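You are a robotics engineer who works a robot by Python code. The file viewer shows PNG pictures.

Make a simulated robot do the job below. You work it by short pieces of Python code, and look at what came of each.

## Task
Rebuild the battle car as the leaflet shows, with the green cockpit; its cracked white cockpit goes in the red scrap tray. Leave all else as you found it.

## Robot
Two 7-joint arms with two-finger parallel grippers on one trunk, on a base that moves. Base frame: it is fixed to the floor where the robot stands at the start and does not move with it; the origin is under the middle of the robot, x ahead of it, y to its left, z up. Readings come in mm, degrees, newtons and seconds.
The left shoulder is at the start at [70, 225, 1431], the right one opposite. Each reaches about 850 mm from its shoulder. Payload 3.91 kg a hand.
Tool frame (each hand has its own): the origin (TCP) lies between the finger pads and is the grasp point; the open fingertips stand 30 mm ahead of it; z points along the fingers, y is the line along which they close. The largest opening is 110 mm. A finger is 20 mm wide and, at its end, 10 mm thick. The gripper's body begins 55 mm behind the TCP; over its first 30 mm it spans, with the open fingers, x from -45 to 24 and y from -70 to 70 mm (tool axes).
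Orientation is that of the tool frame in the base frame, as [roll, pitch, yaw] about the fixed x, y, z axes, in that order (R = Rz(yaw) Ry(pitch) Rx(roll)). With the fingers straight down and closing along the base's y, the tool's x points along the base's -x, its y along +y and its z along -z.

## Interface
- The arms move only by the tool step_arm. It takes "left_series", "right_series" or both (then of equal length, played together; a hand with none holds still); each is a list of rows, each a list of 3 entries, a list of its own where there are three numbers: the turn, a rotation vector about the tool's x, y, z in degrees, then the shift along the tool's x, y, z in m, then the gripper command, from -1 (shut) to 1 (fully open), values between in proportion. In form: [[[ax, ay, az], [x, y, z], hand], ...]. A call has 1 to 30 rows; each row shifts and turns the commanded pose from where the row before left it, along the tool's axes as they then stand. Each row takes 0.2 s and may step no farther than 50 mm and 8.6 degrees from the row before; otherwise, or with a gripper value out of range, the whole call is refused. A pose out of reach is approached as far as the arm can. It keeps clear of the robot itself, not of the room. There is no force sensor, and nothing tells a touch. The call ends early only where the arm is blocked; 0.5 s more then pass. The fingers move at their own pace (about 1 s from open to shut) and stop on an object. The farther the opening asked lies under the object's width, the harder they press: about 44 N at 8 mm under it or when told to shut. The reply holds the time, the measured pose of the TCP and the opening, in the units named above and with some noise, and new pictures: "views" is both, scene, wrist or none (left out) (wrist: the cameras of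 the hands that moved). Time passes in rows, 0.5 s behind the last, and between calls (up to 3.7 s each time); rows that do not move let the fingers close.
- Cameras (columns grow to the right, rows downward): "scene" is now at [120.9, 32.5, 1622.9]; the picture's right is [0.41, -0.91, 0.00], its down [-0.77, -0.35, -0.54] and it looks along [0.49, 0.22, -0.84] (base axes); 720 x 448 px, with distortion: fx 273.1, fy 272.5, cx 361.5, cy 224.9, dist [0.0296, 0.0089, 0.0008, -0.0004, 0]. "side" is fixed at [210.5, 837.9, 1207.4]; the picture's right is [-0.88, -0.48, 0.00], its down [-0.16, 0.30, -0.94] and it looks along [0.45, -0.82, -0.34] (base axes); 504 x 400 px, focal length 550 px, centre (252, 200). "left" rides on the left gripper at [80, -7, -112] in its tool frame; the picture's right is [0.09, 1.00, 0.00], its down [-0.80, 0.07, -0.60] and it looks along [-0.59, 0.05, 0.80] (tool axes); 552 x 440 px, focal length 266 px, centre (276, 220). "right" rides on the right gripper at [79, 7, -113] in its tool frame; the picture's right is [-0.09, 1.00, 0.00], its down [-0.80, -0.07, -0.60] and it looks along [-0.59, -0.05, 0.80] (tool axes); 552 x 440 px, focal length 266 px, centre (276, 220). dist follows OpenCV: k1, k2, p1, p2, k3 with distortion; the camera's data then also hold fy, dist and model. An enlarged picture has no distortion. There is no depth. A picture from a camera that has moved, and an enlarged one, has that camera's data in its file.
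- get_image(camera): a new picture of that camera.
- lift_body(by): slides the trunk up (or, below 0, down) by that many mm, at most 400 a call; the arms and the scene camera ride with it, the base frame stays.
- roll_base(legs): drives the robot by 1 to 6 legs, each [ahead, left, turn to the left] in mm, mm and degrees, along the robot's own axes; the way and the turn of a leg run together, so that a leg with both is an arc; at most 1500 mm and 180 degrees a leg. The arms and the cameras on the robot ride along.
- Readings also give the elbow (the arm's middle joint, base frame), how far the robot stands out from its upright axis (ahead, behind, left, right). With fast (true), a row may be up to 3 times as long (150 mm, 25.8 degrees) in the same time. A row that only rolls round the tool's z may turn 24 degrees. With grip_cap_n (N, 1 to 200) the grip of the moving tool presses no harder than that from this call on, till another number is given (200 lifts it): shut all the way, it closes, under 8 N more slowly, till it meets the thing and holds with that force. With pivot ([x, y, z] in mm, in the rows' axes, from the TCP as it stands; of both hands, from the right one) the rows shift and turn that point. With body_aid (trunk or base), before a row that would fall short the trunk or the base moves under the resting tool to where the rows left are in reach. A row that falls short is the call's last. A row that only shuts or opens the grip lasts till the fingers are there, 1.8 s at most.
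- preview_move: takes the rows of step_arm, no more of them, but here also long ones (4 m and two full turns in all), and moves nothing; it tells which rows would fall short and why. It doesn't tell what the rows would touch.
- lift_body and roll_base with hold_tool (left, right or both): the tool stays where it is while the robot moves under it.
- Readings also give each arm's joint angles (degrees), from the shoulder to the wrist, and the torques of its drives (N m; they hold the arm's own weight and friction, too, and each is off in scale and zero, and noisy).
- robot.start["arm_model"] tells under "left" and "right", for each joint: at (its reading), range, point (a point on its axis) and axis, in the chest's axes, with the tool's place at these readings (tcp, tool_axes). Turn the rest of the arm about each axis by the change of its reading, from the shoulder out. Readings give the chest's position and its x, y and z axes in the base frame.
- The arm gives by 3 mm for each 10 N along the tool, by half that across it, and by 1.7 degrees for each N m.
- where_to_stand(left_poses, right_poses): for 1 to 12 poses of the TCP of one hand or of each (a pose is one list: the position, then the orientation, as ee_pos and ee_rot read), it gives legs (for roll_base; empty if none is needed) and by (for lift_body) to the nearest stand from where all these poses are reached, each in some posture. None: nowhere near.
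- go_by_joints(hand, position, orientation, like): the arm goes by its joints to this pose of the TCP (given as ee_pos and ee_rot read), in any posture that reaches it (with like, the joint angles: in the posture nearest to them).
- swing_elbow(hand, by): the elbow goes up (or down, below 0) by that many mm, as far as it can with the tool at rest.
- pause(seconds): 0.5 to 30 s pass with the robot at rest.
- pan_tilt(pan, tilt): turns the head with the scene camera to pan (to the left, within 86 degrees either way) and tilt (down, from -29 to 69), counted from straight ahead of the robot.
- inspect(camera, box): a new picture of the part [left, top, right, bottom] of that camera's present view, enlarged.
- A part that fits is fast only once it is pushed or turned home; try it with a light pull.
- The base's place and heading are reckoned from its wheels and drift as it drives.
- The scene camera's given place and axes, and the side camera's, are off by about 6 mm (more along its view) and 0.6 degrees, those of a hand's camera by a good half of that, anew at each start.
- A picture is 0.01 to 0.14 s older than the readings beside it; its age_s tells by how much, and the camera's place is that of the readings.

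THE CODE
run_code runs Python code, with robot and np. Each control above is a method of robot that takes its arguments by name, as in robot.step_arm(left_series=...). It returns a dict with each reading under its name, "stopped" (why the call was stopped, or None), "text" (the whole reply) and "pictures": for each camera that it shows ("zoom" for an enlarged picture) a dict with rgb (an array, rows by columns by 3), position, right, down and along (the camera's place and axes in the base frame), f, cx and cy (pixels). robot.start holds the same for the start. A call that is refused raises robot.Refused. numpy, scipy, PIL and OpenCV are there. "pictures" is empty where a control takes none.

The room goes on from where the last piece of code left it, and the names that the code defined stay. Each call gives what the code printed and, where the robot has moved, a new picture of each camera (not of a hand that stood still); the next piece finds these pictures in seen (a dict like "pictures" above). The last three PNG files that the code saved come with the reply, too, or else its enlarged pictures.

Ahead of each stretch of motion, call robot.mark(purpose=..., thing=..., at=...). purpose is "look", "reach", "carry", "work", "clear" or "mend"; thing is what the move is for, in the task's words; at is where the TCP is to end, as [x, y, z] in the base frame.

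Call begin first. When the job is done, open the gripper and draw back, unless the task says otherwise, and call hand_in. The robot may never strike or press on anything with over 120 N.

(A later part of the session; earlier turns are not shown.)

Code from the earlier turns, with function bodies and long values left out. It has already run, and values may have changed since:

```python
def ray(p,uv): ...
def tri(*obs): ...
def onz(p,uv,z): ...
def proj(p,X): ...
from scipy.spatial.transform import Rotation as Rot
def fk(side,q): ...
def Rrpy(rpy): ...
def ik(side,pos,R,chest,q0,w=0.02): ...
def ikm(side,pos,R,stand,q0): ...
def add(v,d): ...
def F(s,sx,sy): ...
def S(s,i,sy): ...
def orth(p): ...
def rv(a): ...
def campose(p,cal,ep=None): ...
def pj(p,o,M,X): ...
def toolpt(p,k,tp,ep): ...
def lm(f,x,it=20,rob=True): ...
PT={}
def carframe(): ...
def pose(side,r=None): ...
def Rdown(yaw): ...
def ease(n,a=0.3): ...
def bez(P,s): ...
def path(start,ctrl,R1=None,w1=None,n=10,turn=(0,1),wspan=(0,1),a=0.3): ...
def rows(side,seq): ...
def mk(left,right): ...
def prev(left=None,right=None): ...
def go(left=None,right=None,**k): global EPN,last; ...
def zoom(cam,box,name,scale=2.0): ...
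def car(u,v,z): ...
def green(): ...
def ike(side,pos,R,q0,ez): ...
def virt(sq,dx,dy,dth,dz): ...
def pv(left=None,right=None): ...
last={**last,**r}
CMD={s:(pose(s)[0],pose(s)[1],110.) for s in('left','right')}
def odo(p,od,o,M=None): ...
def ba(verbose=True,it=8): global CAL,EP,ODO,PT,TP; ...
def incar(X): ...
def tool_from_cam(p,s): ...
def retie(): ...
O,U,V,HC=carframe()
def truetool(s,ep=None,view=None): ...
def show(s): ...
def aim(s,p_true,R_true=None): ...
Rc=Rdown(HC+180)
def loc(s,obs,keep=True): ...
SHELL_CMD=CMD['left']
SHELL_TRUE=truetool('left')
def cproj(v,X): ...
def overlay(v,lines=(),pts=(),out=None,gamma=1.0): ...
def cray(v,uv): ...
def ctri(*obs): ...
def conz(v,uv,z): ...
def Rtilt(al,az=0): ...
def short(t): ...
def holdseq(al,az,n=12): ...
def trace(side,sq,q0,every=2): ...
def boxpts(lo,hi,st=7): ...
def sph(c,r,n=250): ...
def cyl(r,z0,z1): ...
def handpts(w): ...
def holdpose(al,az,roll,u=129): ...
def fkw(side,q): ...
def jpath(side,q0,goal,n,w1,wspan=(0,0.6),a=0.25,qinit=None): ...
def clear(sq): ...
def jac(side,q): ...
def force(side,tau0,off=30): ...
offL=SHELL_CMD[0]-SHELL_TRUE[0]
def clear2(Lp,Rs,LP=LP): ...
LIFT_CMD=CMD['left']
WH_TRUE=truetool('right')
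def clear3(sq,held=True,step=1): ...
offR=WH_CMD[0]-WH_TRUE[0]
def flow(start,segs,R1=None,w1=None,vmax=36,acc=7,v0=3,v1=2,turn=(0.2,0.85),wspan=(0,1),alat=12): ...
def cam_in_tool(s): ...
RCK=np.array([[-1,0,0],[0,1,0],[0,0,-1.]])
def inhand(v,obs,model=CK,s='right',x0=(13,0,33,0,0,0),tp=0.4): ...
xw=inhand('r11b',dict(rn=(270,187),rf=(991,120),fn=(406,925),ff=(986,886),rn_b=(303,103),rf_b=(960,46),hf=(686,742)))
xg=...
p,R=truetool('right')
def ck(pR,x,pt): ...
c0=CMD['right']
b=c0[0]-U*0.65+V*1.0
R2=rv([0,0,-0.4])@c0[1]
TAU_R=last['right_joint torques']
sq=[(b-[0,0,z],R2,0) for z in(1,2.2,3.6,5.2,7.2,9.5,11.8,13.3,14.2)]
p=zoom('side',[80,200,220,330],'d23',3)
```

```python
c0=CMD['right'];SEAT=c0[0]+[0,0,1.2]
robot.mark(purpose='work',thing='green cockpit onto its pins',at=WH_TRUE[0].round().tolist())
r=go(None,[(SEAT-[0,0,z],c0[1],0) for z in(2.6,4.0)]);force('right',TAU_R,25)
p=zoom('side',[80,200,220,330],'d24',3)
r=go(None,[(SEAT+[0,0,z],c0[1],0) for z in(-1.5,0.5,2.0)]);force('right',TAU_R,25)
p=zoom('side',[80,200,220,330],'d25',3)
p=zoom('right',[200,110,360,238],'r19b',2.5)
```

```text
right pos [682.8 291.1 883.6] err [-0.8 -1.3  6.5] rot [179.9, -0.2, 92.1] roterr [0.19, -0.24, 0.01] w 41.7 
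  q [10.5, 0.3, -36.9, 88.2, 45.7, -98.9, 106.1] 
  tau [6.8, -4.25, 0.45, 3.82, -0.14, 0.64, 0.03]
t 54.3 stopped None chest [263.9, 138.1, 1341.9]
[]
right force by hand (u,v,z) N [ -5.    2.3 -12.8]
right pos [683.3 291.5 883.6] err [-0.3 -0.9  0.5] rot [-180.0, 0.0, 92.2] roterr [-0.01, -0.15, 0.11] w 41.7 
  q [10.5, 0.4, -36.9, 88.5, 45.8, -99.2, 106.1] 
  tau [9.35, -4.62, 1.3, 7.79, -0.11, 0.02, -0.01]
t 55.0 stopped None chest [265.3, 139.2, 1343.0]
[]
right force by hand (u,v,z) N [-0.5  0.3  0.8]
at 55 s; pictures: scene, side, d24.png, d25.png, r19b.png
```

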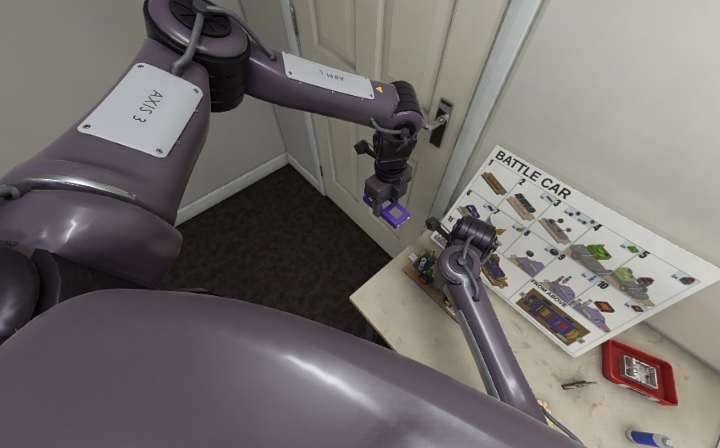

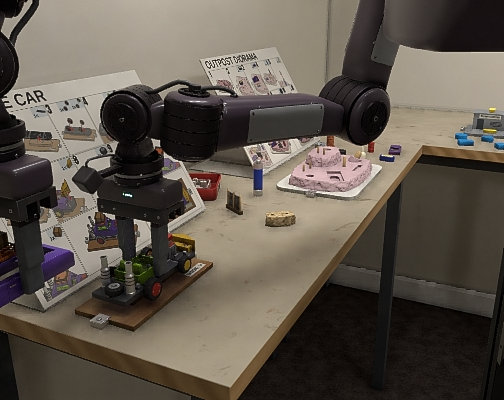

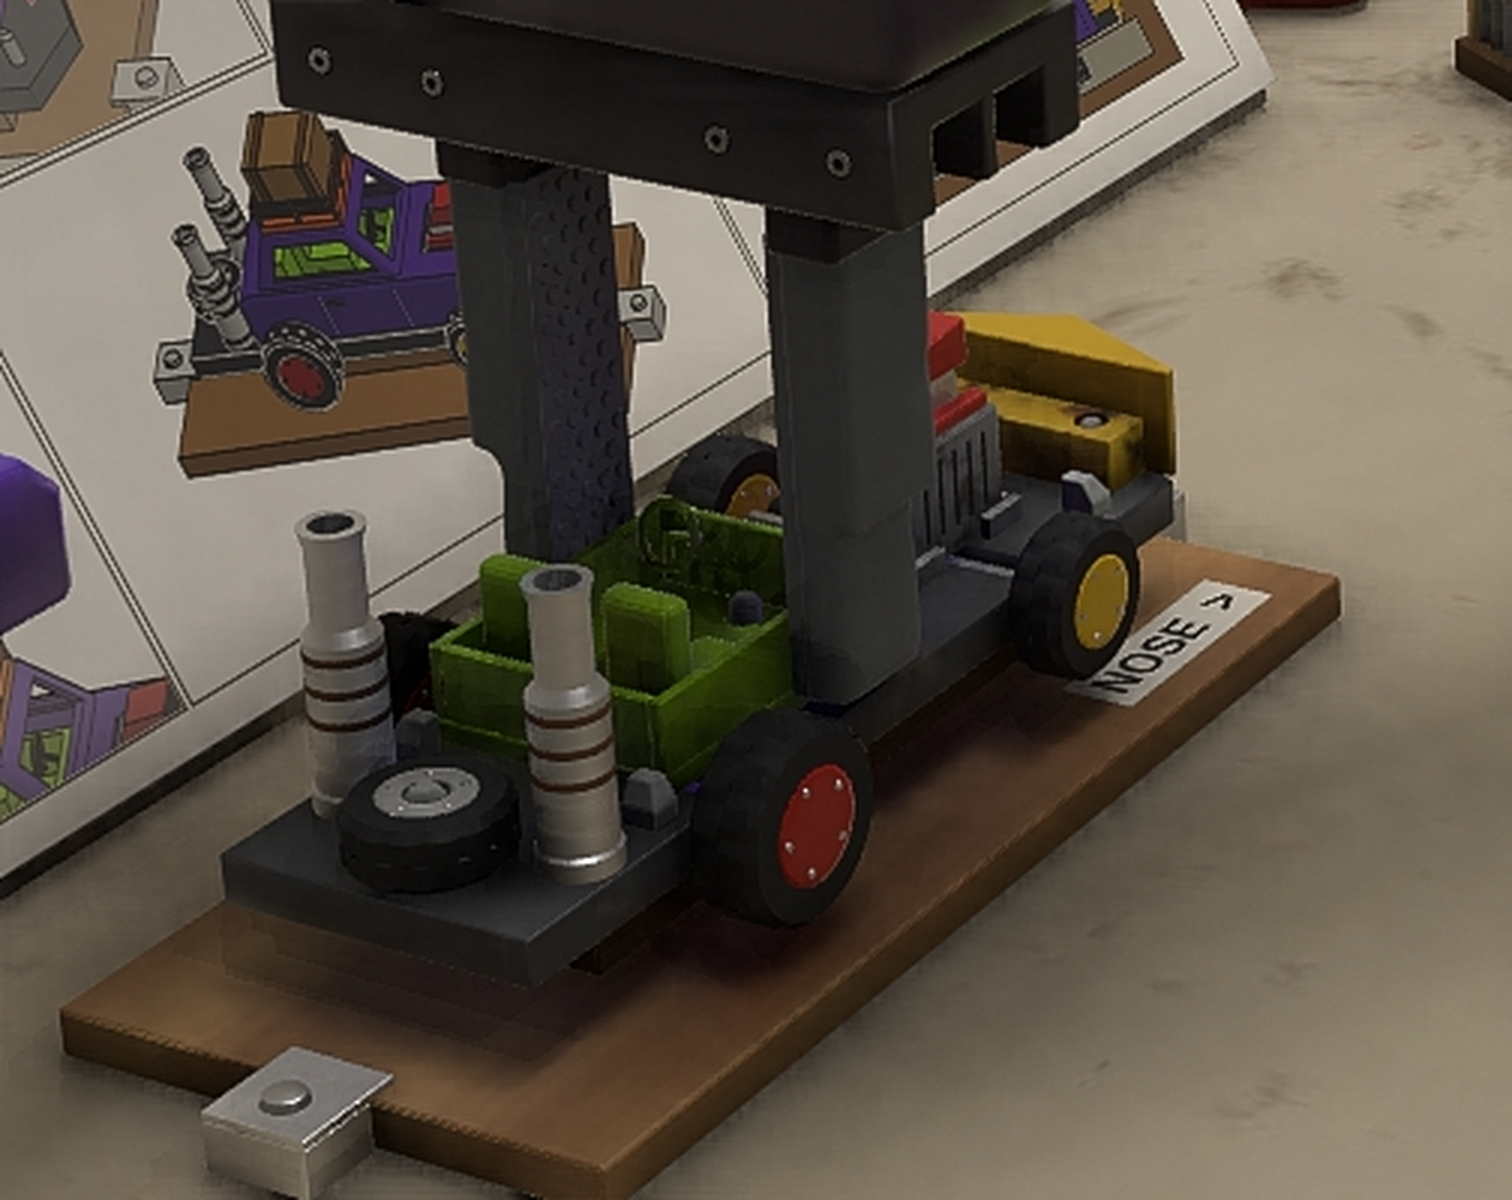

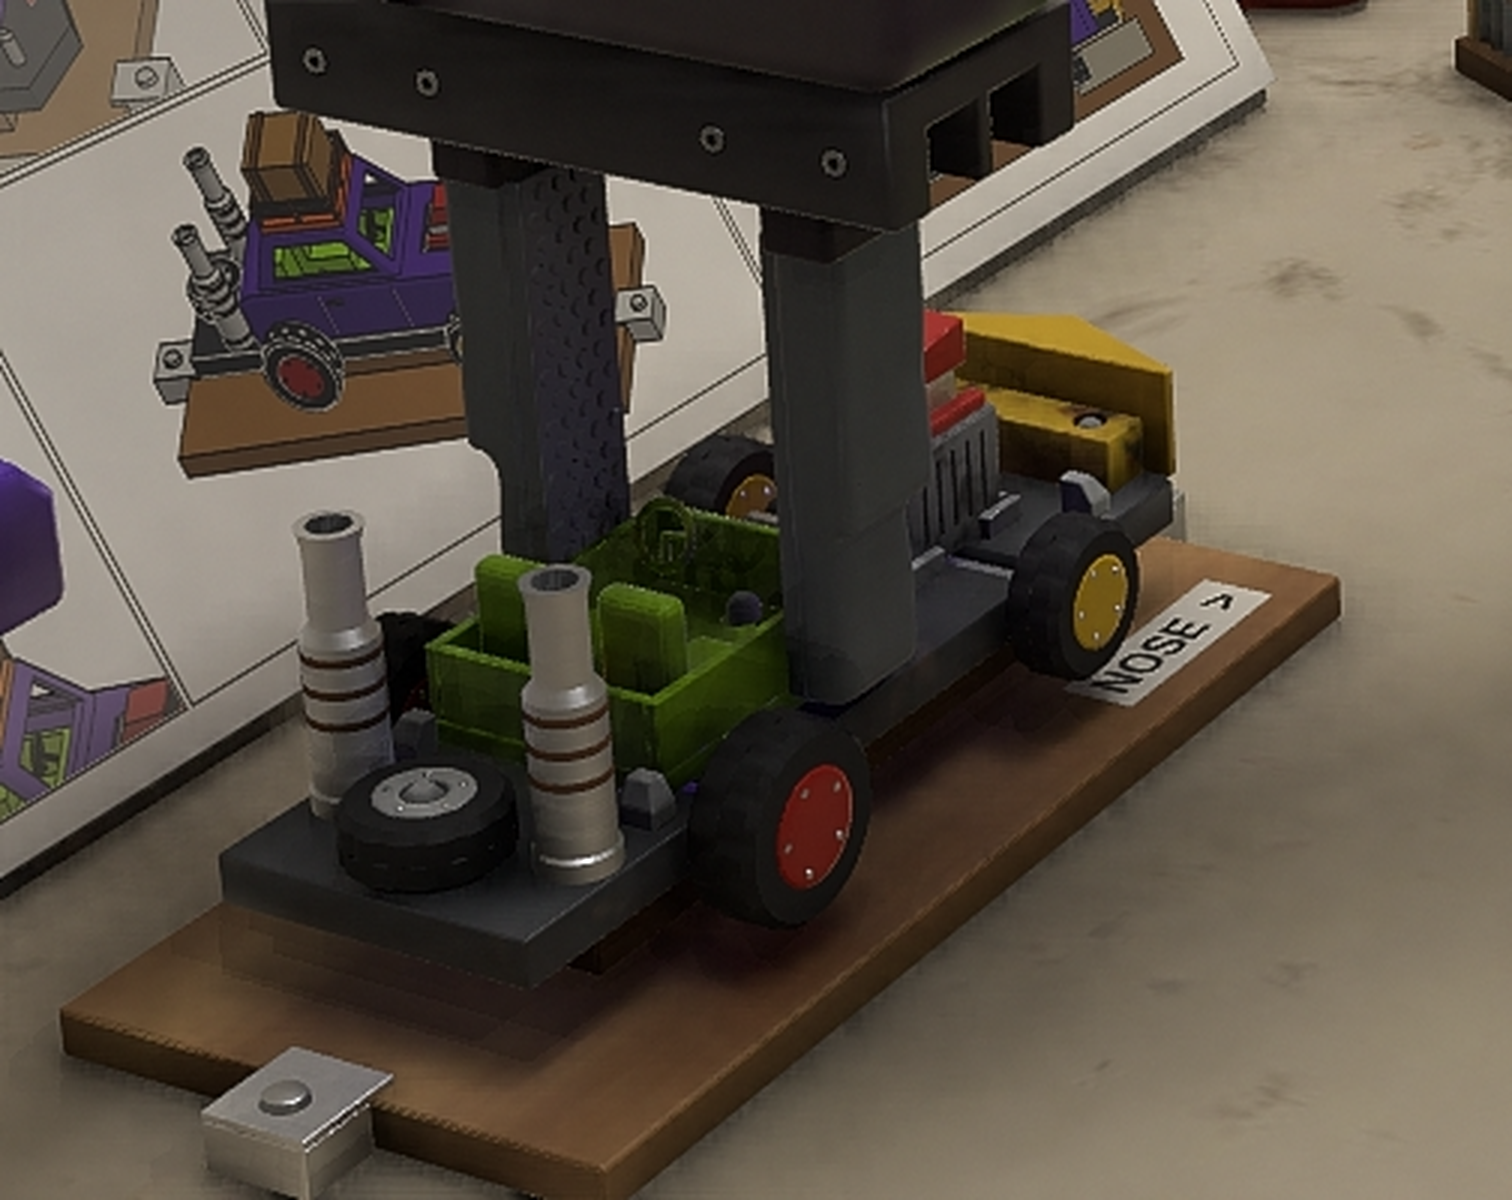

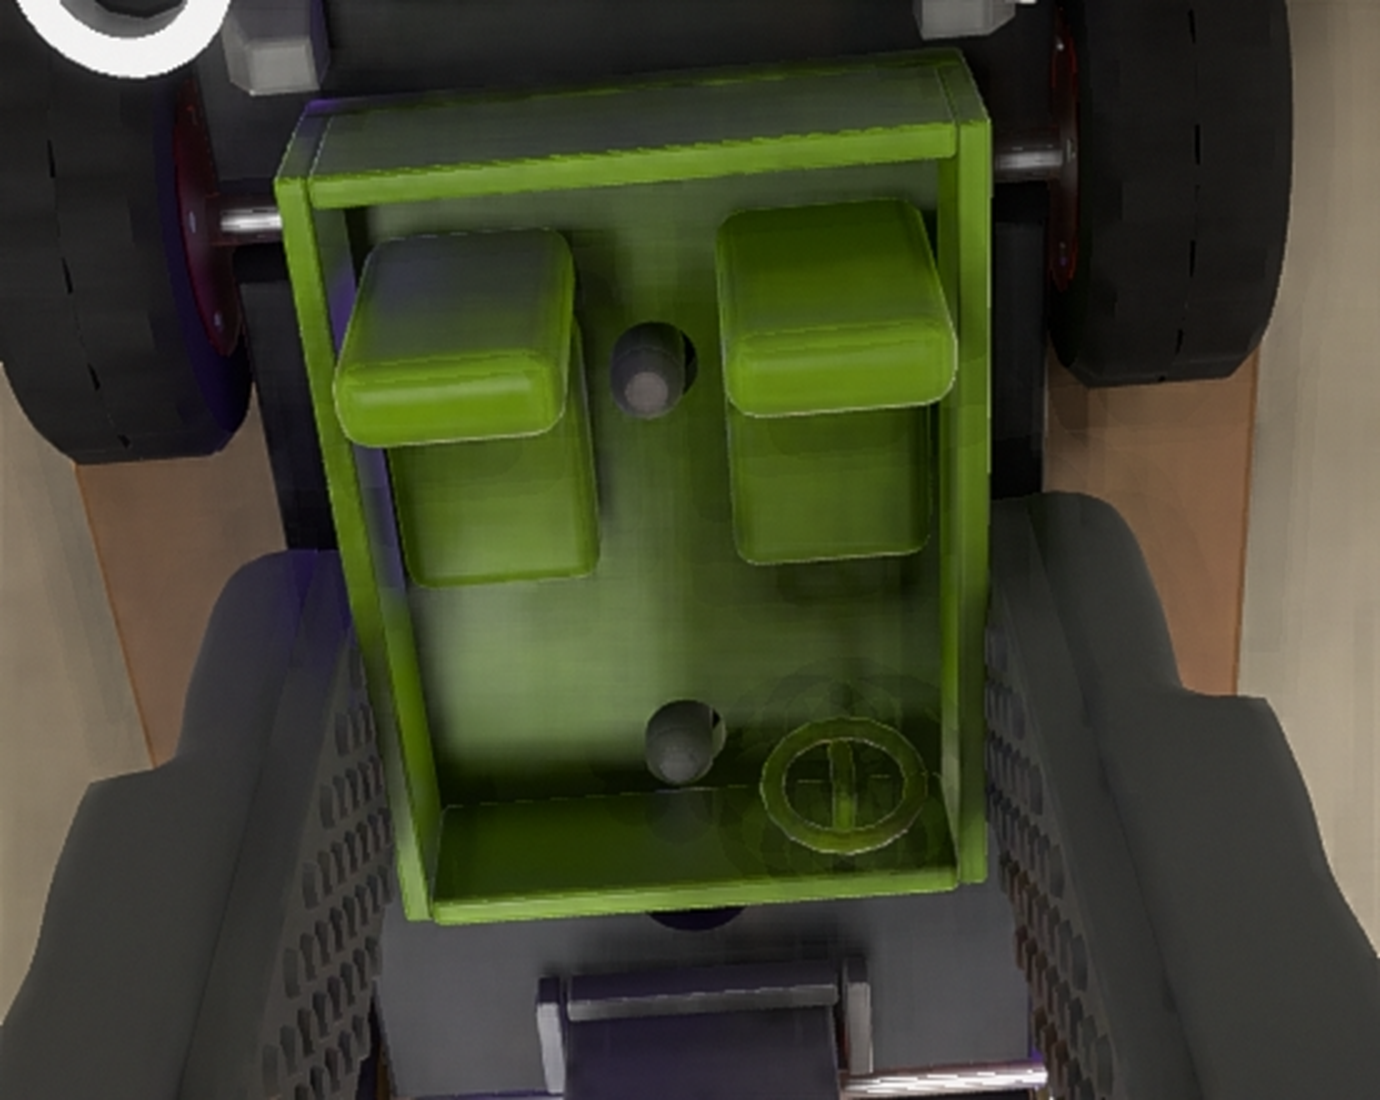

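```python
c0=CMD['right']
robot.mark(purpose='clear',thing='green cockpit',at=WH_TRUE[0].round().tolist())
r=go(None,[(c0[0]-V*0.3,c0[1],53)]*3)
c0=CMD['right'];away=np.array([645,70,948.])+offR
Rs=flow(c0,[[c0[0]+[0,0,30]],[c0[0]+[0,0,68],car(130,-5,100)+offR,away]],Rc,70,wspan=(0.35,0.8),vmax=32)
top=LIFT_CMD[0]+V*0.3
Lp=[CMD['left']]*5+flow(CMD['left'],[[top-U*40+[0,0,12],top+[0,0,6],top-[0,0,14]]],vmax=28,acc=6)
clear2(Lp,Rs);prev(Lp,Rs)
p=zoom('right',[200,110,360,238],'r20b',2.5)
```

```text
right pos [682.7 291.2 884.1] err [-0.6 -1.2  1. ] rot [-179.9, 0.0, 92.2] roterr [-0.02, -0.05, 0.11] w 53.5 
  q [10.5, 0.5, -37.0, 88.7, 45.8, -99.3, 106.2] 
  tau [9.86, -5.13, 0.95, 7.39, -0.06, 0.01, 0.01]
t 56.2 stopped None chest [265.5, 139.4, 1343.1]
[]
1 L [-140.    0.  118.] R tip [79.  0. 11.] gap 59 R-car 5 low 861
2 L [-140.    0.  118.] R tip [79.  0. 25.] gap 59 R-car 5 low 874
3 L [-140.    0.  118.] R tip [80.  0. 43.] gap 59 R-car 19 low 893
4 L [-140.    0.  118.] R tip [90. -1. 56.] gap 69 R-car 27 low 906
5 L [-140.    0.  118.] R tip [110.  -5.  64.] gap 90 R-car 30 low 914
6 L [-134.   -0.  118.] R tip [139. -10.  68.] gap 113 R-car 32 low 917
7 L [-124.   -0.  118.] R tip [170. -17.  69.] gap 133 R-car 39 low 918
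8 L [-107.   -0.  117.] R tip [201. -24.  69.] gap 148 R-car 50 low 919
9 L [-86.  -0. 117.] R tip [229. -31.  69.] gap 154 R-car 63 low 919
10 L [-60.  -0. 116.] R tip [252. -37.  69.] gap 151 R-car 79 low 918
11 L [-33.  -0. 115.] R tip [271. -41.  69.] gap 144 R-car 94 low 918
12 L [ -7.  -0. 114.] R tip [284. -45.  68.] gap 132 R-car 106 low 918
13 L [ 19.  -0. 112.] R tip [293. -47.  68.] gap 116 R-car 114 low 918
14 L [ 42.  -0. 110.] R tip [298. -48.  68.] gap 97 R-car 118 low 918
15 L [ 60.  -0. 107.] R tip [298. -48.  68.] gap 79 R-car 118 low 918
16 L [ 75.  -0. 103.] R tip [298. -48.  68.] gap 65 R-car 118 low 918
17 L [85. -0. 98.] R tip [298. -48.  68.] gap 55 R-car 118 low 918
18 L [89. -0. 92.] R tip [298. -48.  68.] gap 52 R-car 118 low 918
19 L [90. -0. 88.] R tip [298. -48.  68.] gap 52 R-car 118 low 918
left_series 19 max step 26.510876053451977 0.0
right_series 19 max step 31.867033936092007 0.1199812881338481
every row is in reach
at 56 s; pictures: scene, right, side, r20b.png
```

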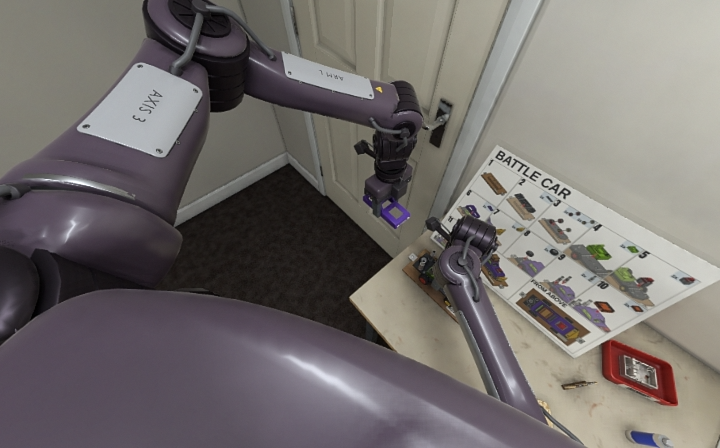

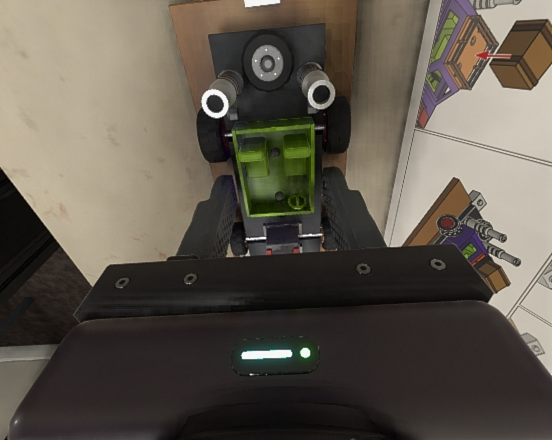

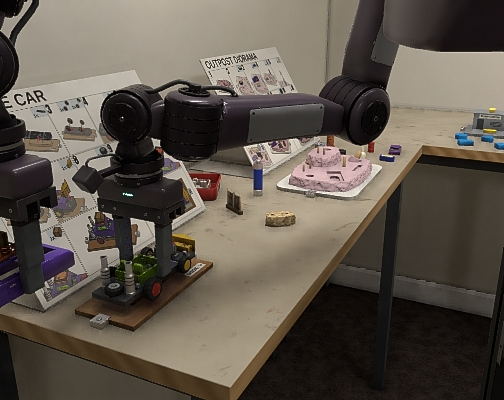

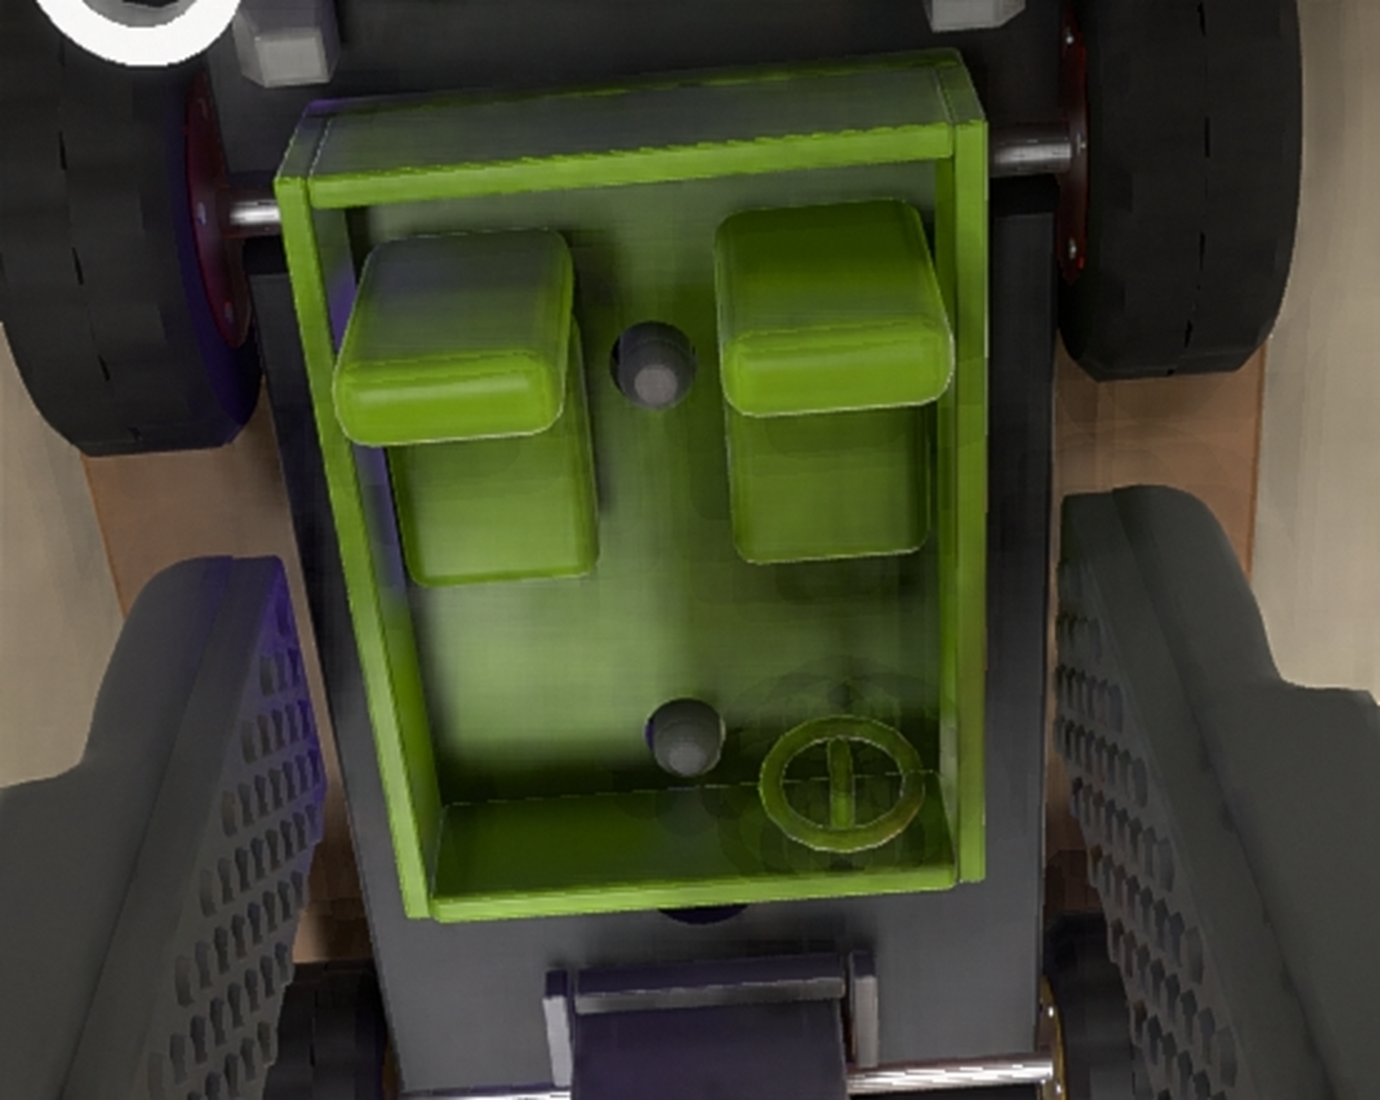

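```python
robot.mark(purpose='carry',thing='purple body shell back onto the battle car',at=(Lp[-1][0]-offL).round().tolist())
r=go(Lp,Rs)
p=zoom('left',[150,10,400,210],'l21a',2.5)
p=zoom('side',[80,150,240,340],'d26',3)
p=zoom('scene',[395,240,505,330],'s12',2)
```

```text
left pos [681.9 279.3 938.4] err [-0.7 -3.8  0.7] rot [179.8, 0.1, 92.4] roterr [-0.05, 0.01, -0.04] w 53.0 
  q [87.4, -3.1, -114.1, 76.9, -65.8, 2.6, 56.3] 
  tau [17.19, -0.2, 6.96, -0.81, 0.03, 0.08, 0.03]
right pos [644.1  70.2 947.3] err [-1.5 -1.7  0.6] rot [179.9, -0.2, 92.8] roterr [0.2, -0.09, -0.01] w 69.6 
  q [-18.0, 27.2, -22.0, 129.1, 57.5, -109.7, 89.2] 
  tau [3.55, 2.82, 2.35, 6.58, -0.12, -0.11, 0.09]
t 61.2 stopped None chest [264.5, 135.7, 1341.6]
[]
at 61 s; pictures: scene, right, left, side, l21a.png, d26.png, s12.png
```

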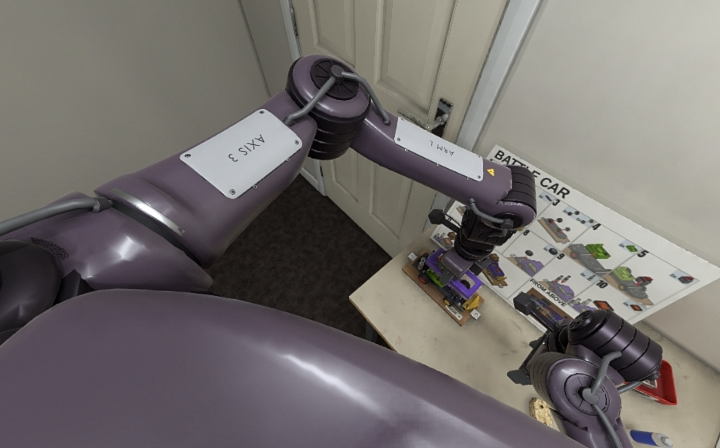

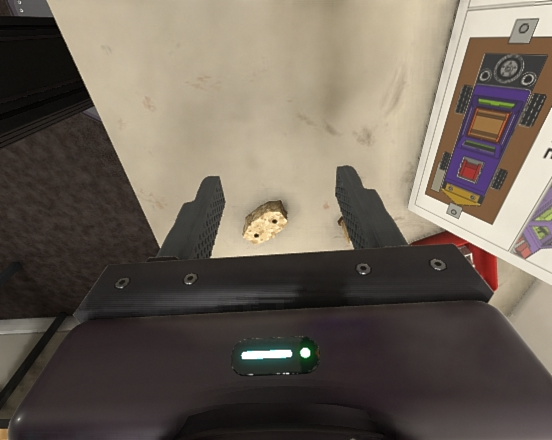

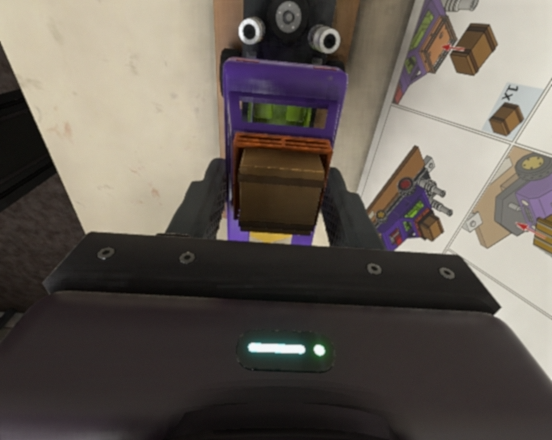

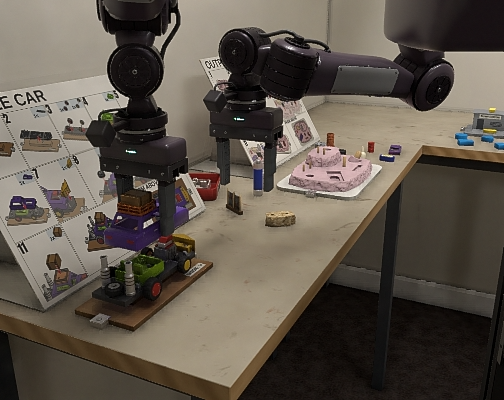

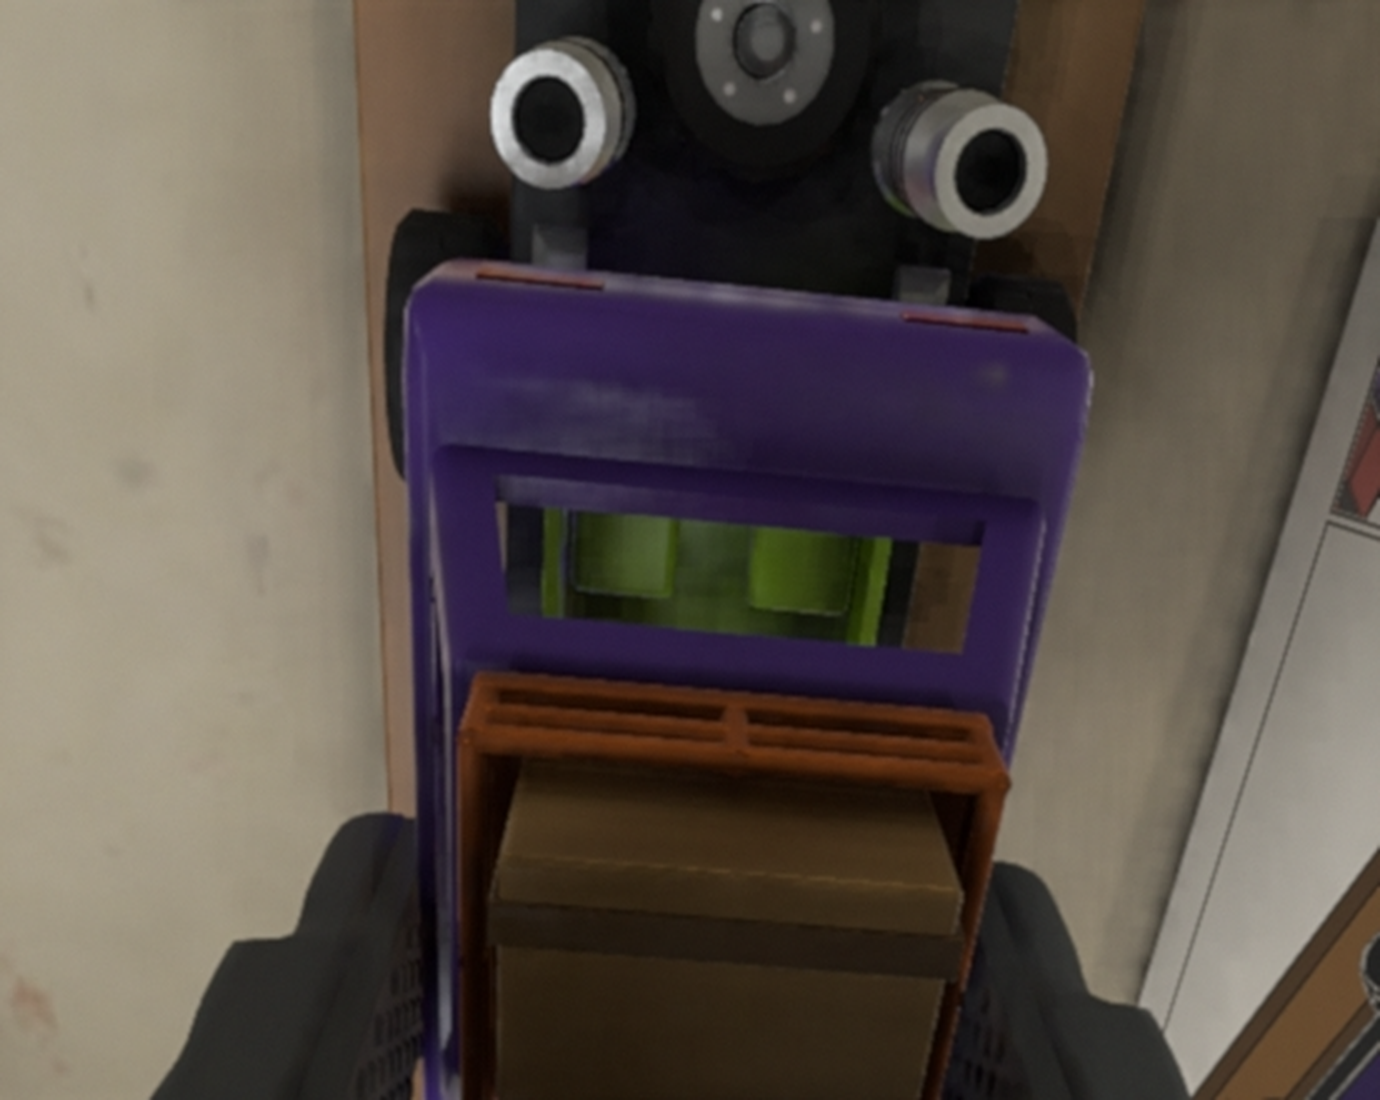

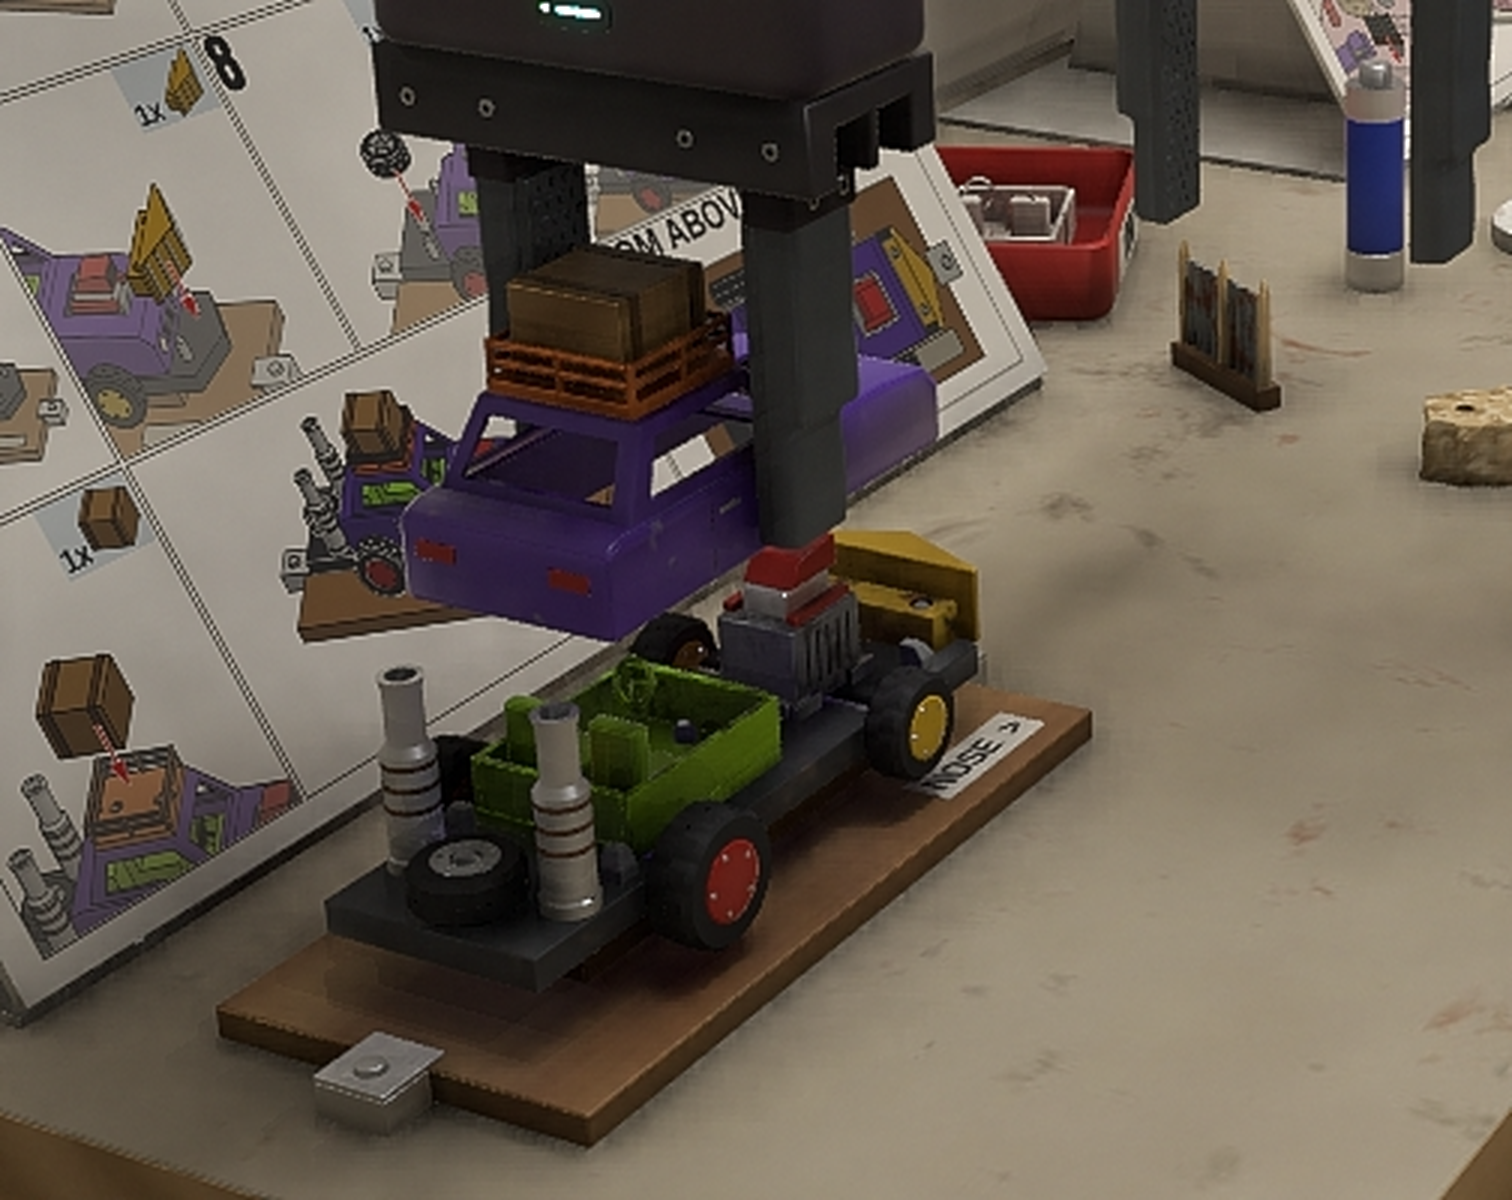

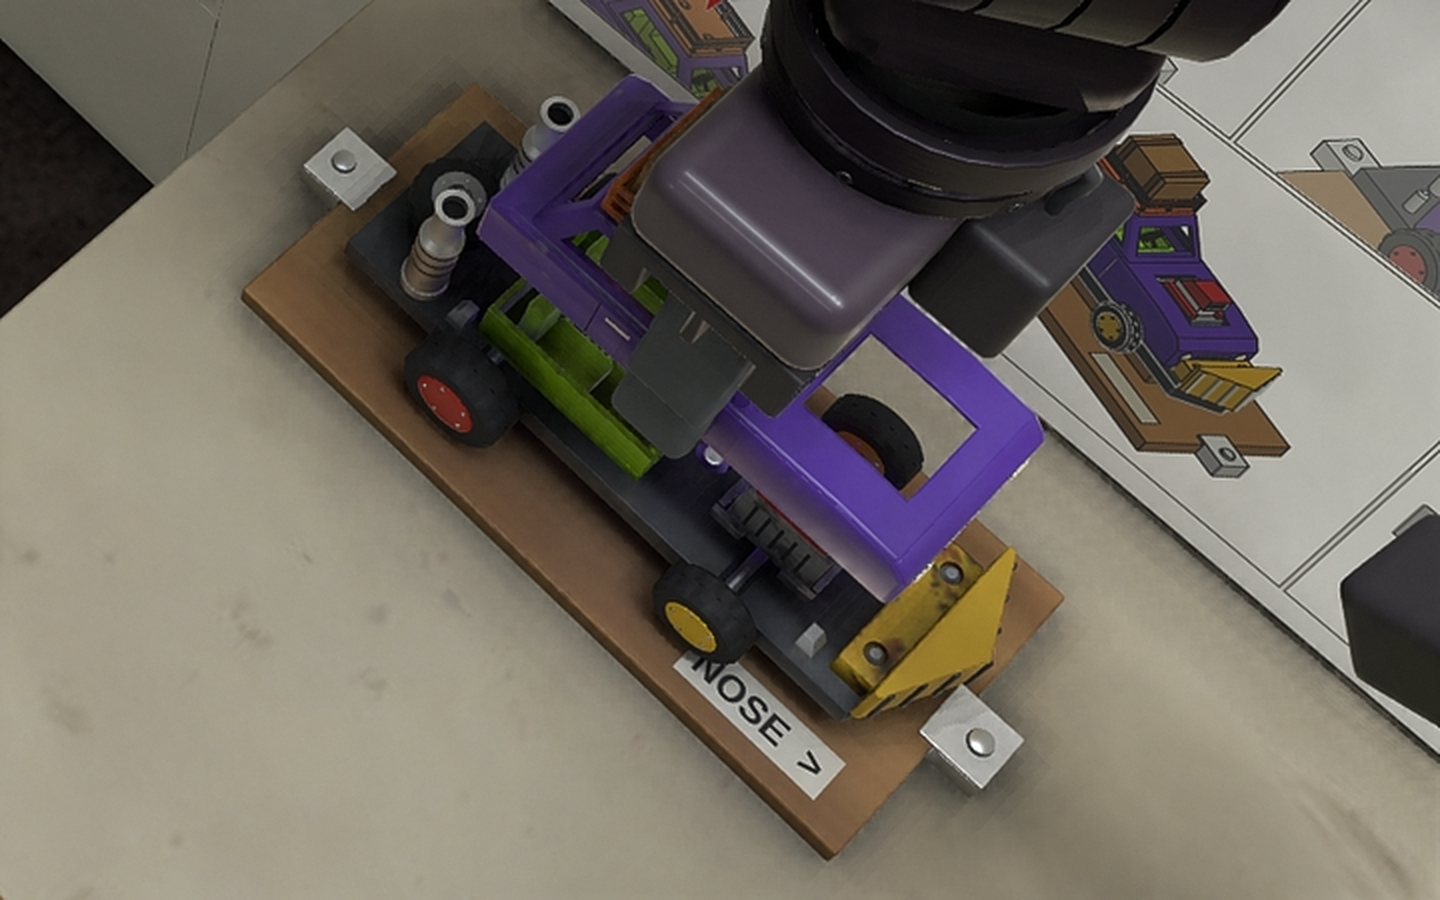

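```python
for n in('exh_n','exh_f','spare'):PT[n+'3']=PT[n]+U*0.2+V*0.6
loc('left',{'l21a':dict(exh_n3=(549,118),exh_f3=(990,171),spare3=(765,39)),'d26':{S('left',1,1):(407,95),S('left',0,1):(487,107),S('left',0,-1):(686,138),S('left',1,-1):(770,151)}},keep=False)
print('seated was',incar(SHELL_TRUE[0]).round(2).tolist(),(np.array([U,V,[0,0,1]])@np.degrees(Rot.from_matrix(SHELL_TRUE[1]@Rc.T).as_rotvec())).round(2).tolist())
print('cmd now - cmd then',np.array([U,V,[0,0,1]])@(CMD['left'][0]-SHELL_CMD[0]))
```

```text
offset [-0.88, 0.09, -0.24, 0.01, -0.07, 0.14] res [('exh_n3', [-1.0, 2.0]), ('exh_f3', [0.0, -3.0]), ('spare3', [1.0, 0.0]), (('S', 1, 1), [0.0, 1.0]), (('S', 0, 1), [-1.0, 0.0]), (('S', 0, -1), [-1.0, -1.0]), (('S', 1, -1), [1.0, -1.0])]
left TCP in car frame [90.46, -0.97, 89.49] tilt (about u, v, z) [0.05, -0.25, -0.16] world [681.8 279.2 939.1]
seated was [89.87, 0.0, 33.26] [0.04, 0.21, -0.19]
cmd now - cmd then [-0.  -0.3 55. ]
at 61 s; pictures: none, as the robot has not moved
```

```python
c0=CMD['left'];RS=rv([0,0,-0.15])@SHELL_CMD[1]
b=SHELL_CMD[0]+V*0.3-U*0.1
sq=[(b+V*dv+[0,0,z],RS,0) for z,dv in((52,0.35),(46,0.35),(38,0.3),(30,0.25),(23,0.2),(17,0.1),(13,0.05),(11,0))]
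robot.mark(purpose='carry',thing='purple body shell back onto the battle car',at=(SHELL_TRUE[0]+[0,0,11]).round().tolist())
TAU_L=last['left_joint torques']
r=go(sq);force('left',TAU_L,20)
p=zoom('left',[150,10,400,210],'l22a',2.5)
p=zoom('side',[80,200,220,330],'d27',3)
p=zoom('scene',[435,265,495,325],'s13',2)
```

```text
left pos [683.1 278.8 893.9] err [-0.1 -4.4  0.2] rot [179.8, 0.2, 92.4] roterr [-0.15, 0.0, 0.11] w 53.0 
  q [82.3, -5.2, -117.2, 71.1, -62.2, 0.8, 53.6] 
  tau [16.47, -1.23, 6.37, -0.86, 0.07, -0.02, 0.03]
t 63.0 stopped None chest [264.7, 135.5, 1341.6]
[]
left force by hand (u,v,z) N [ 0.2  0.3 -2.4]
at 63 s; pictures: scene, left, side, l22a.png, d27.png, s13.png
```

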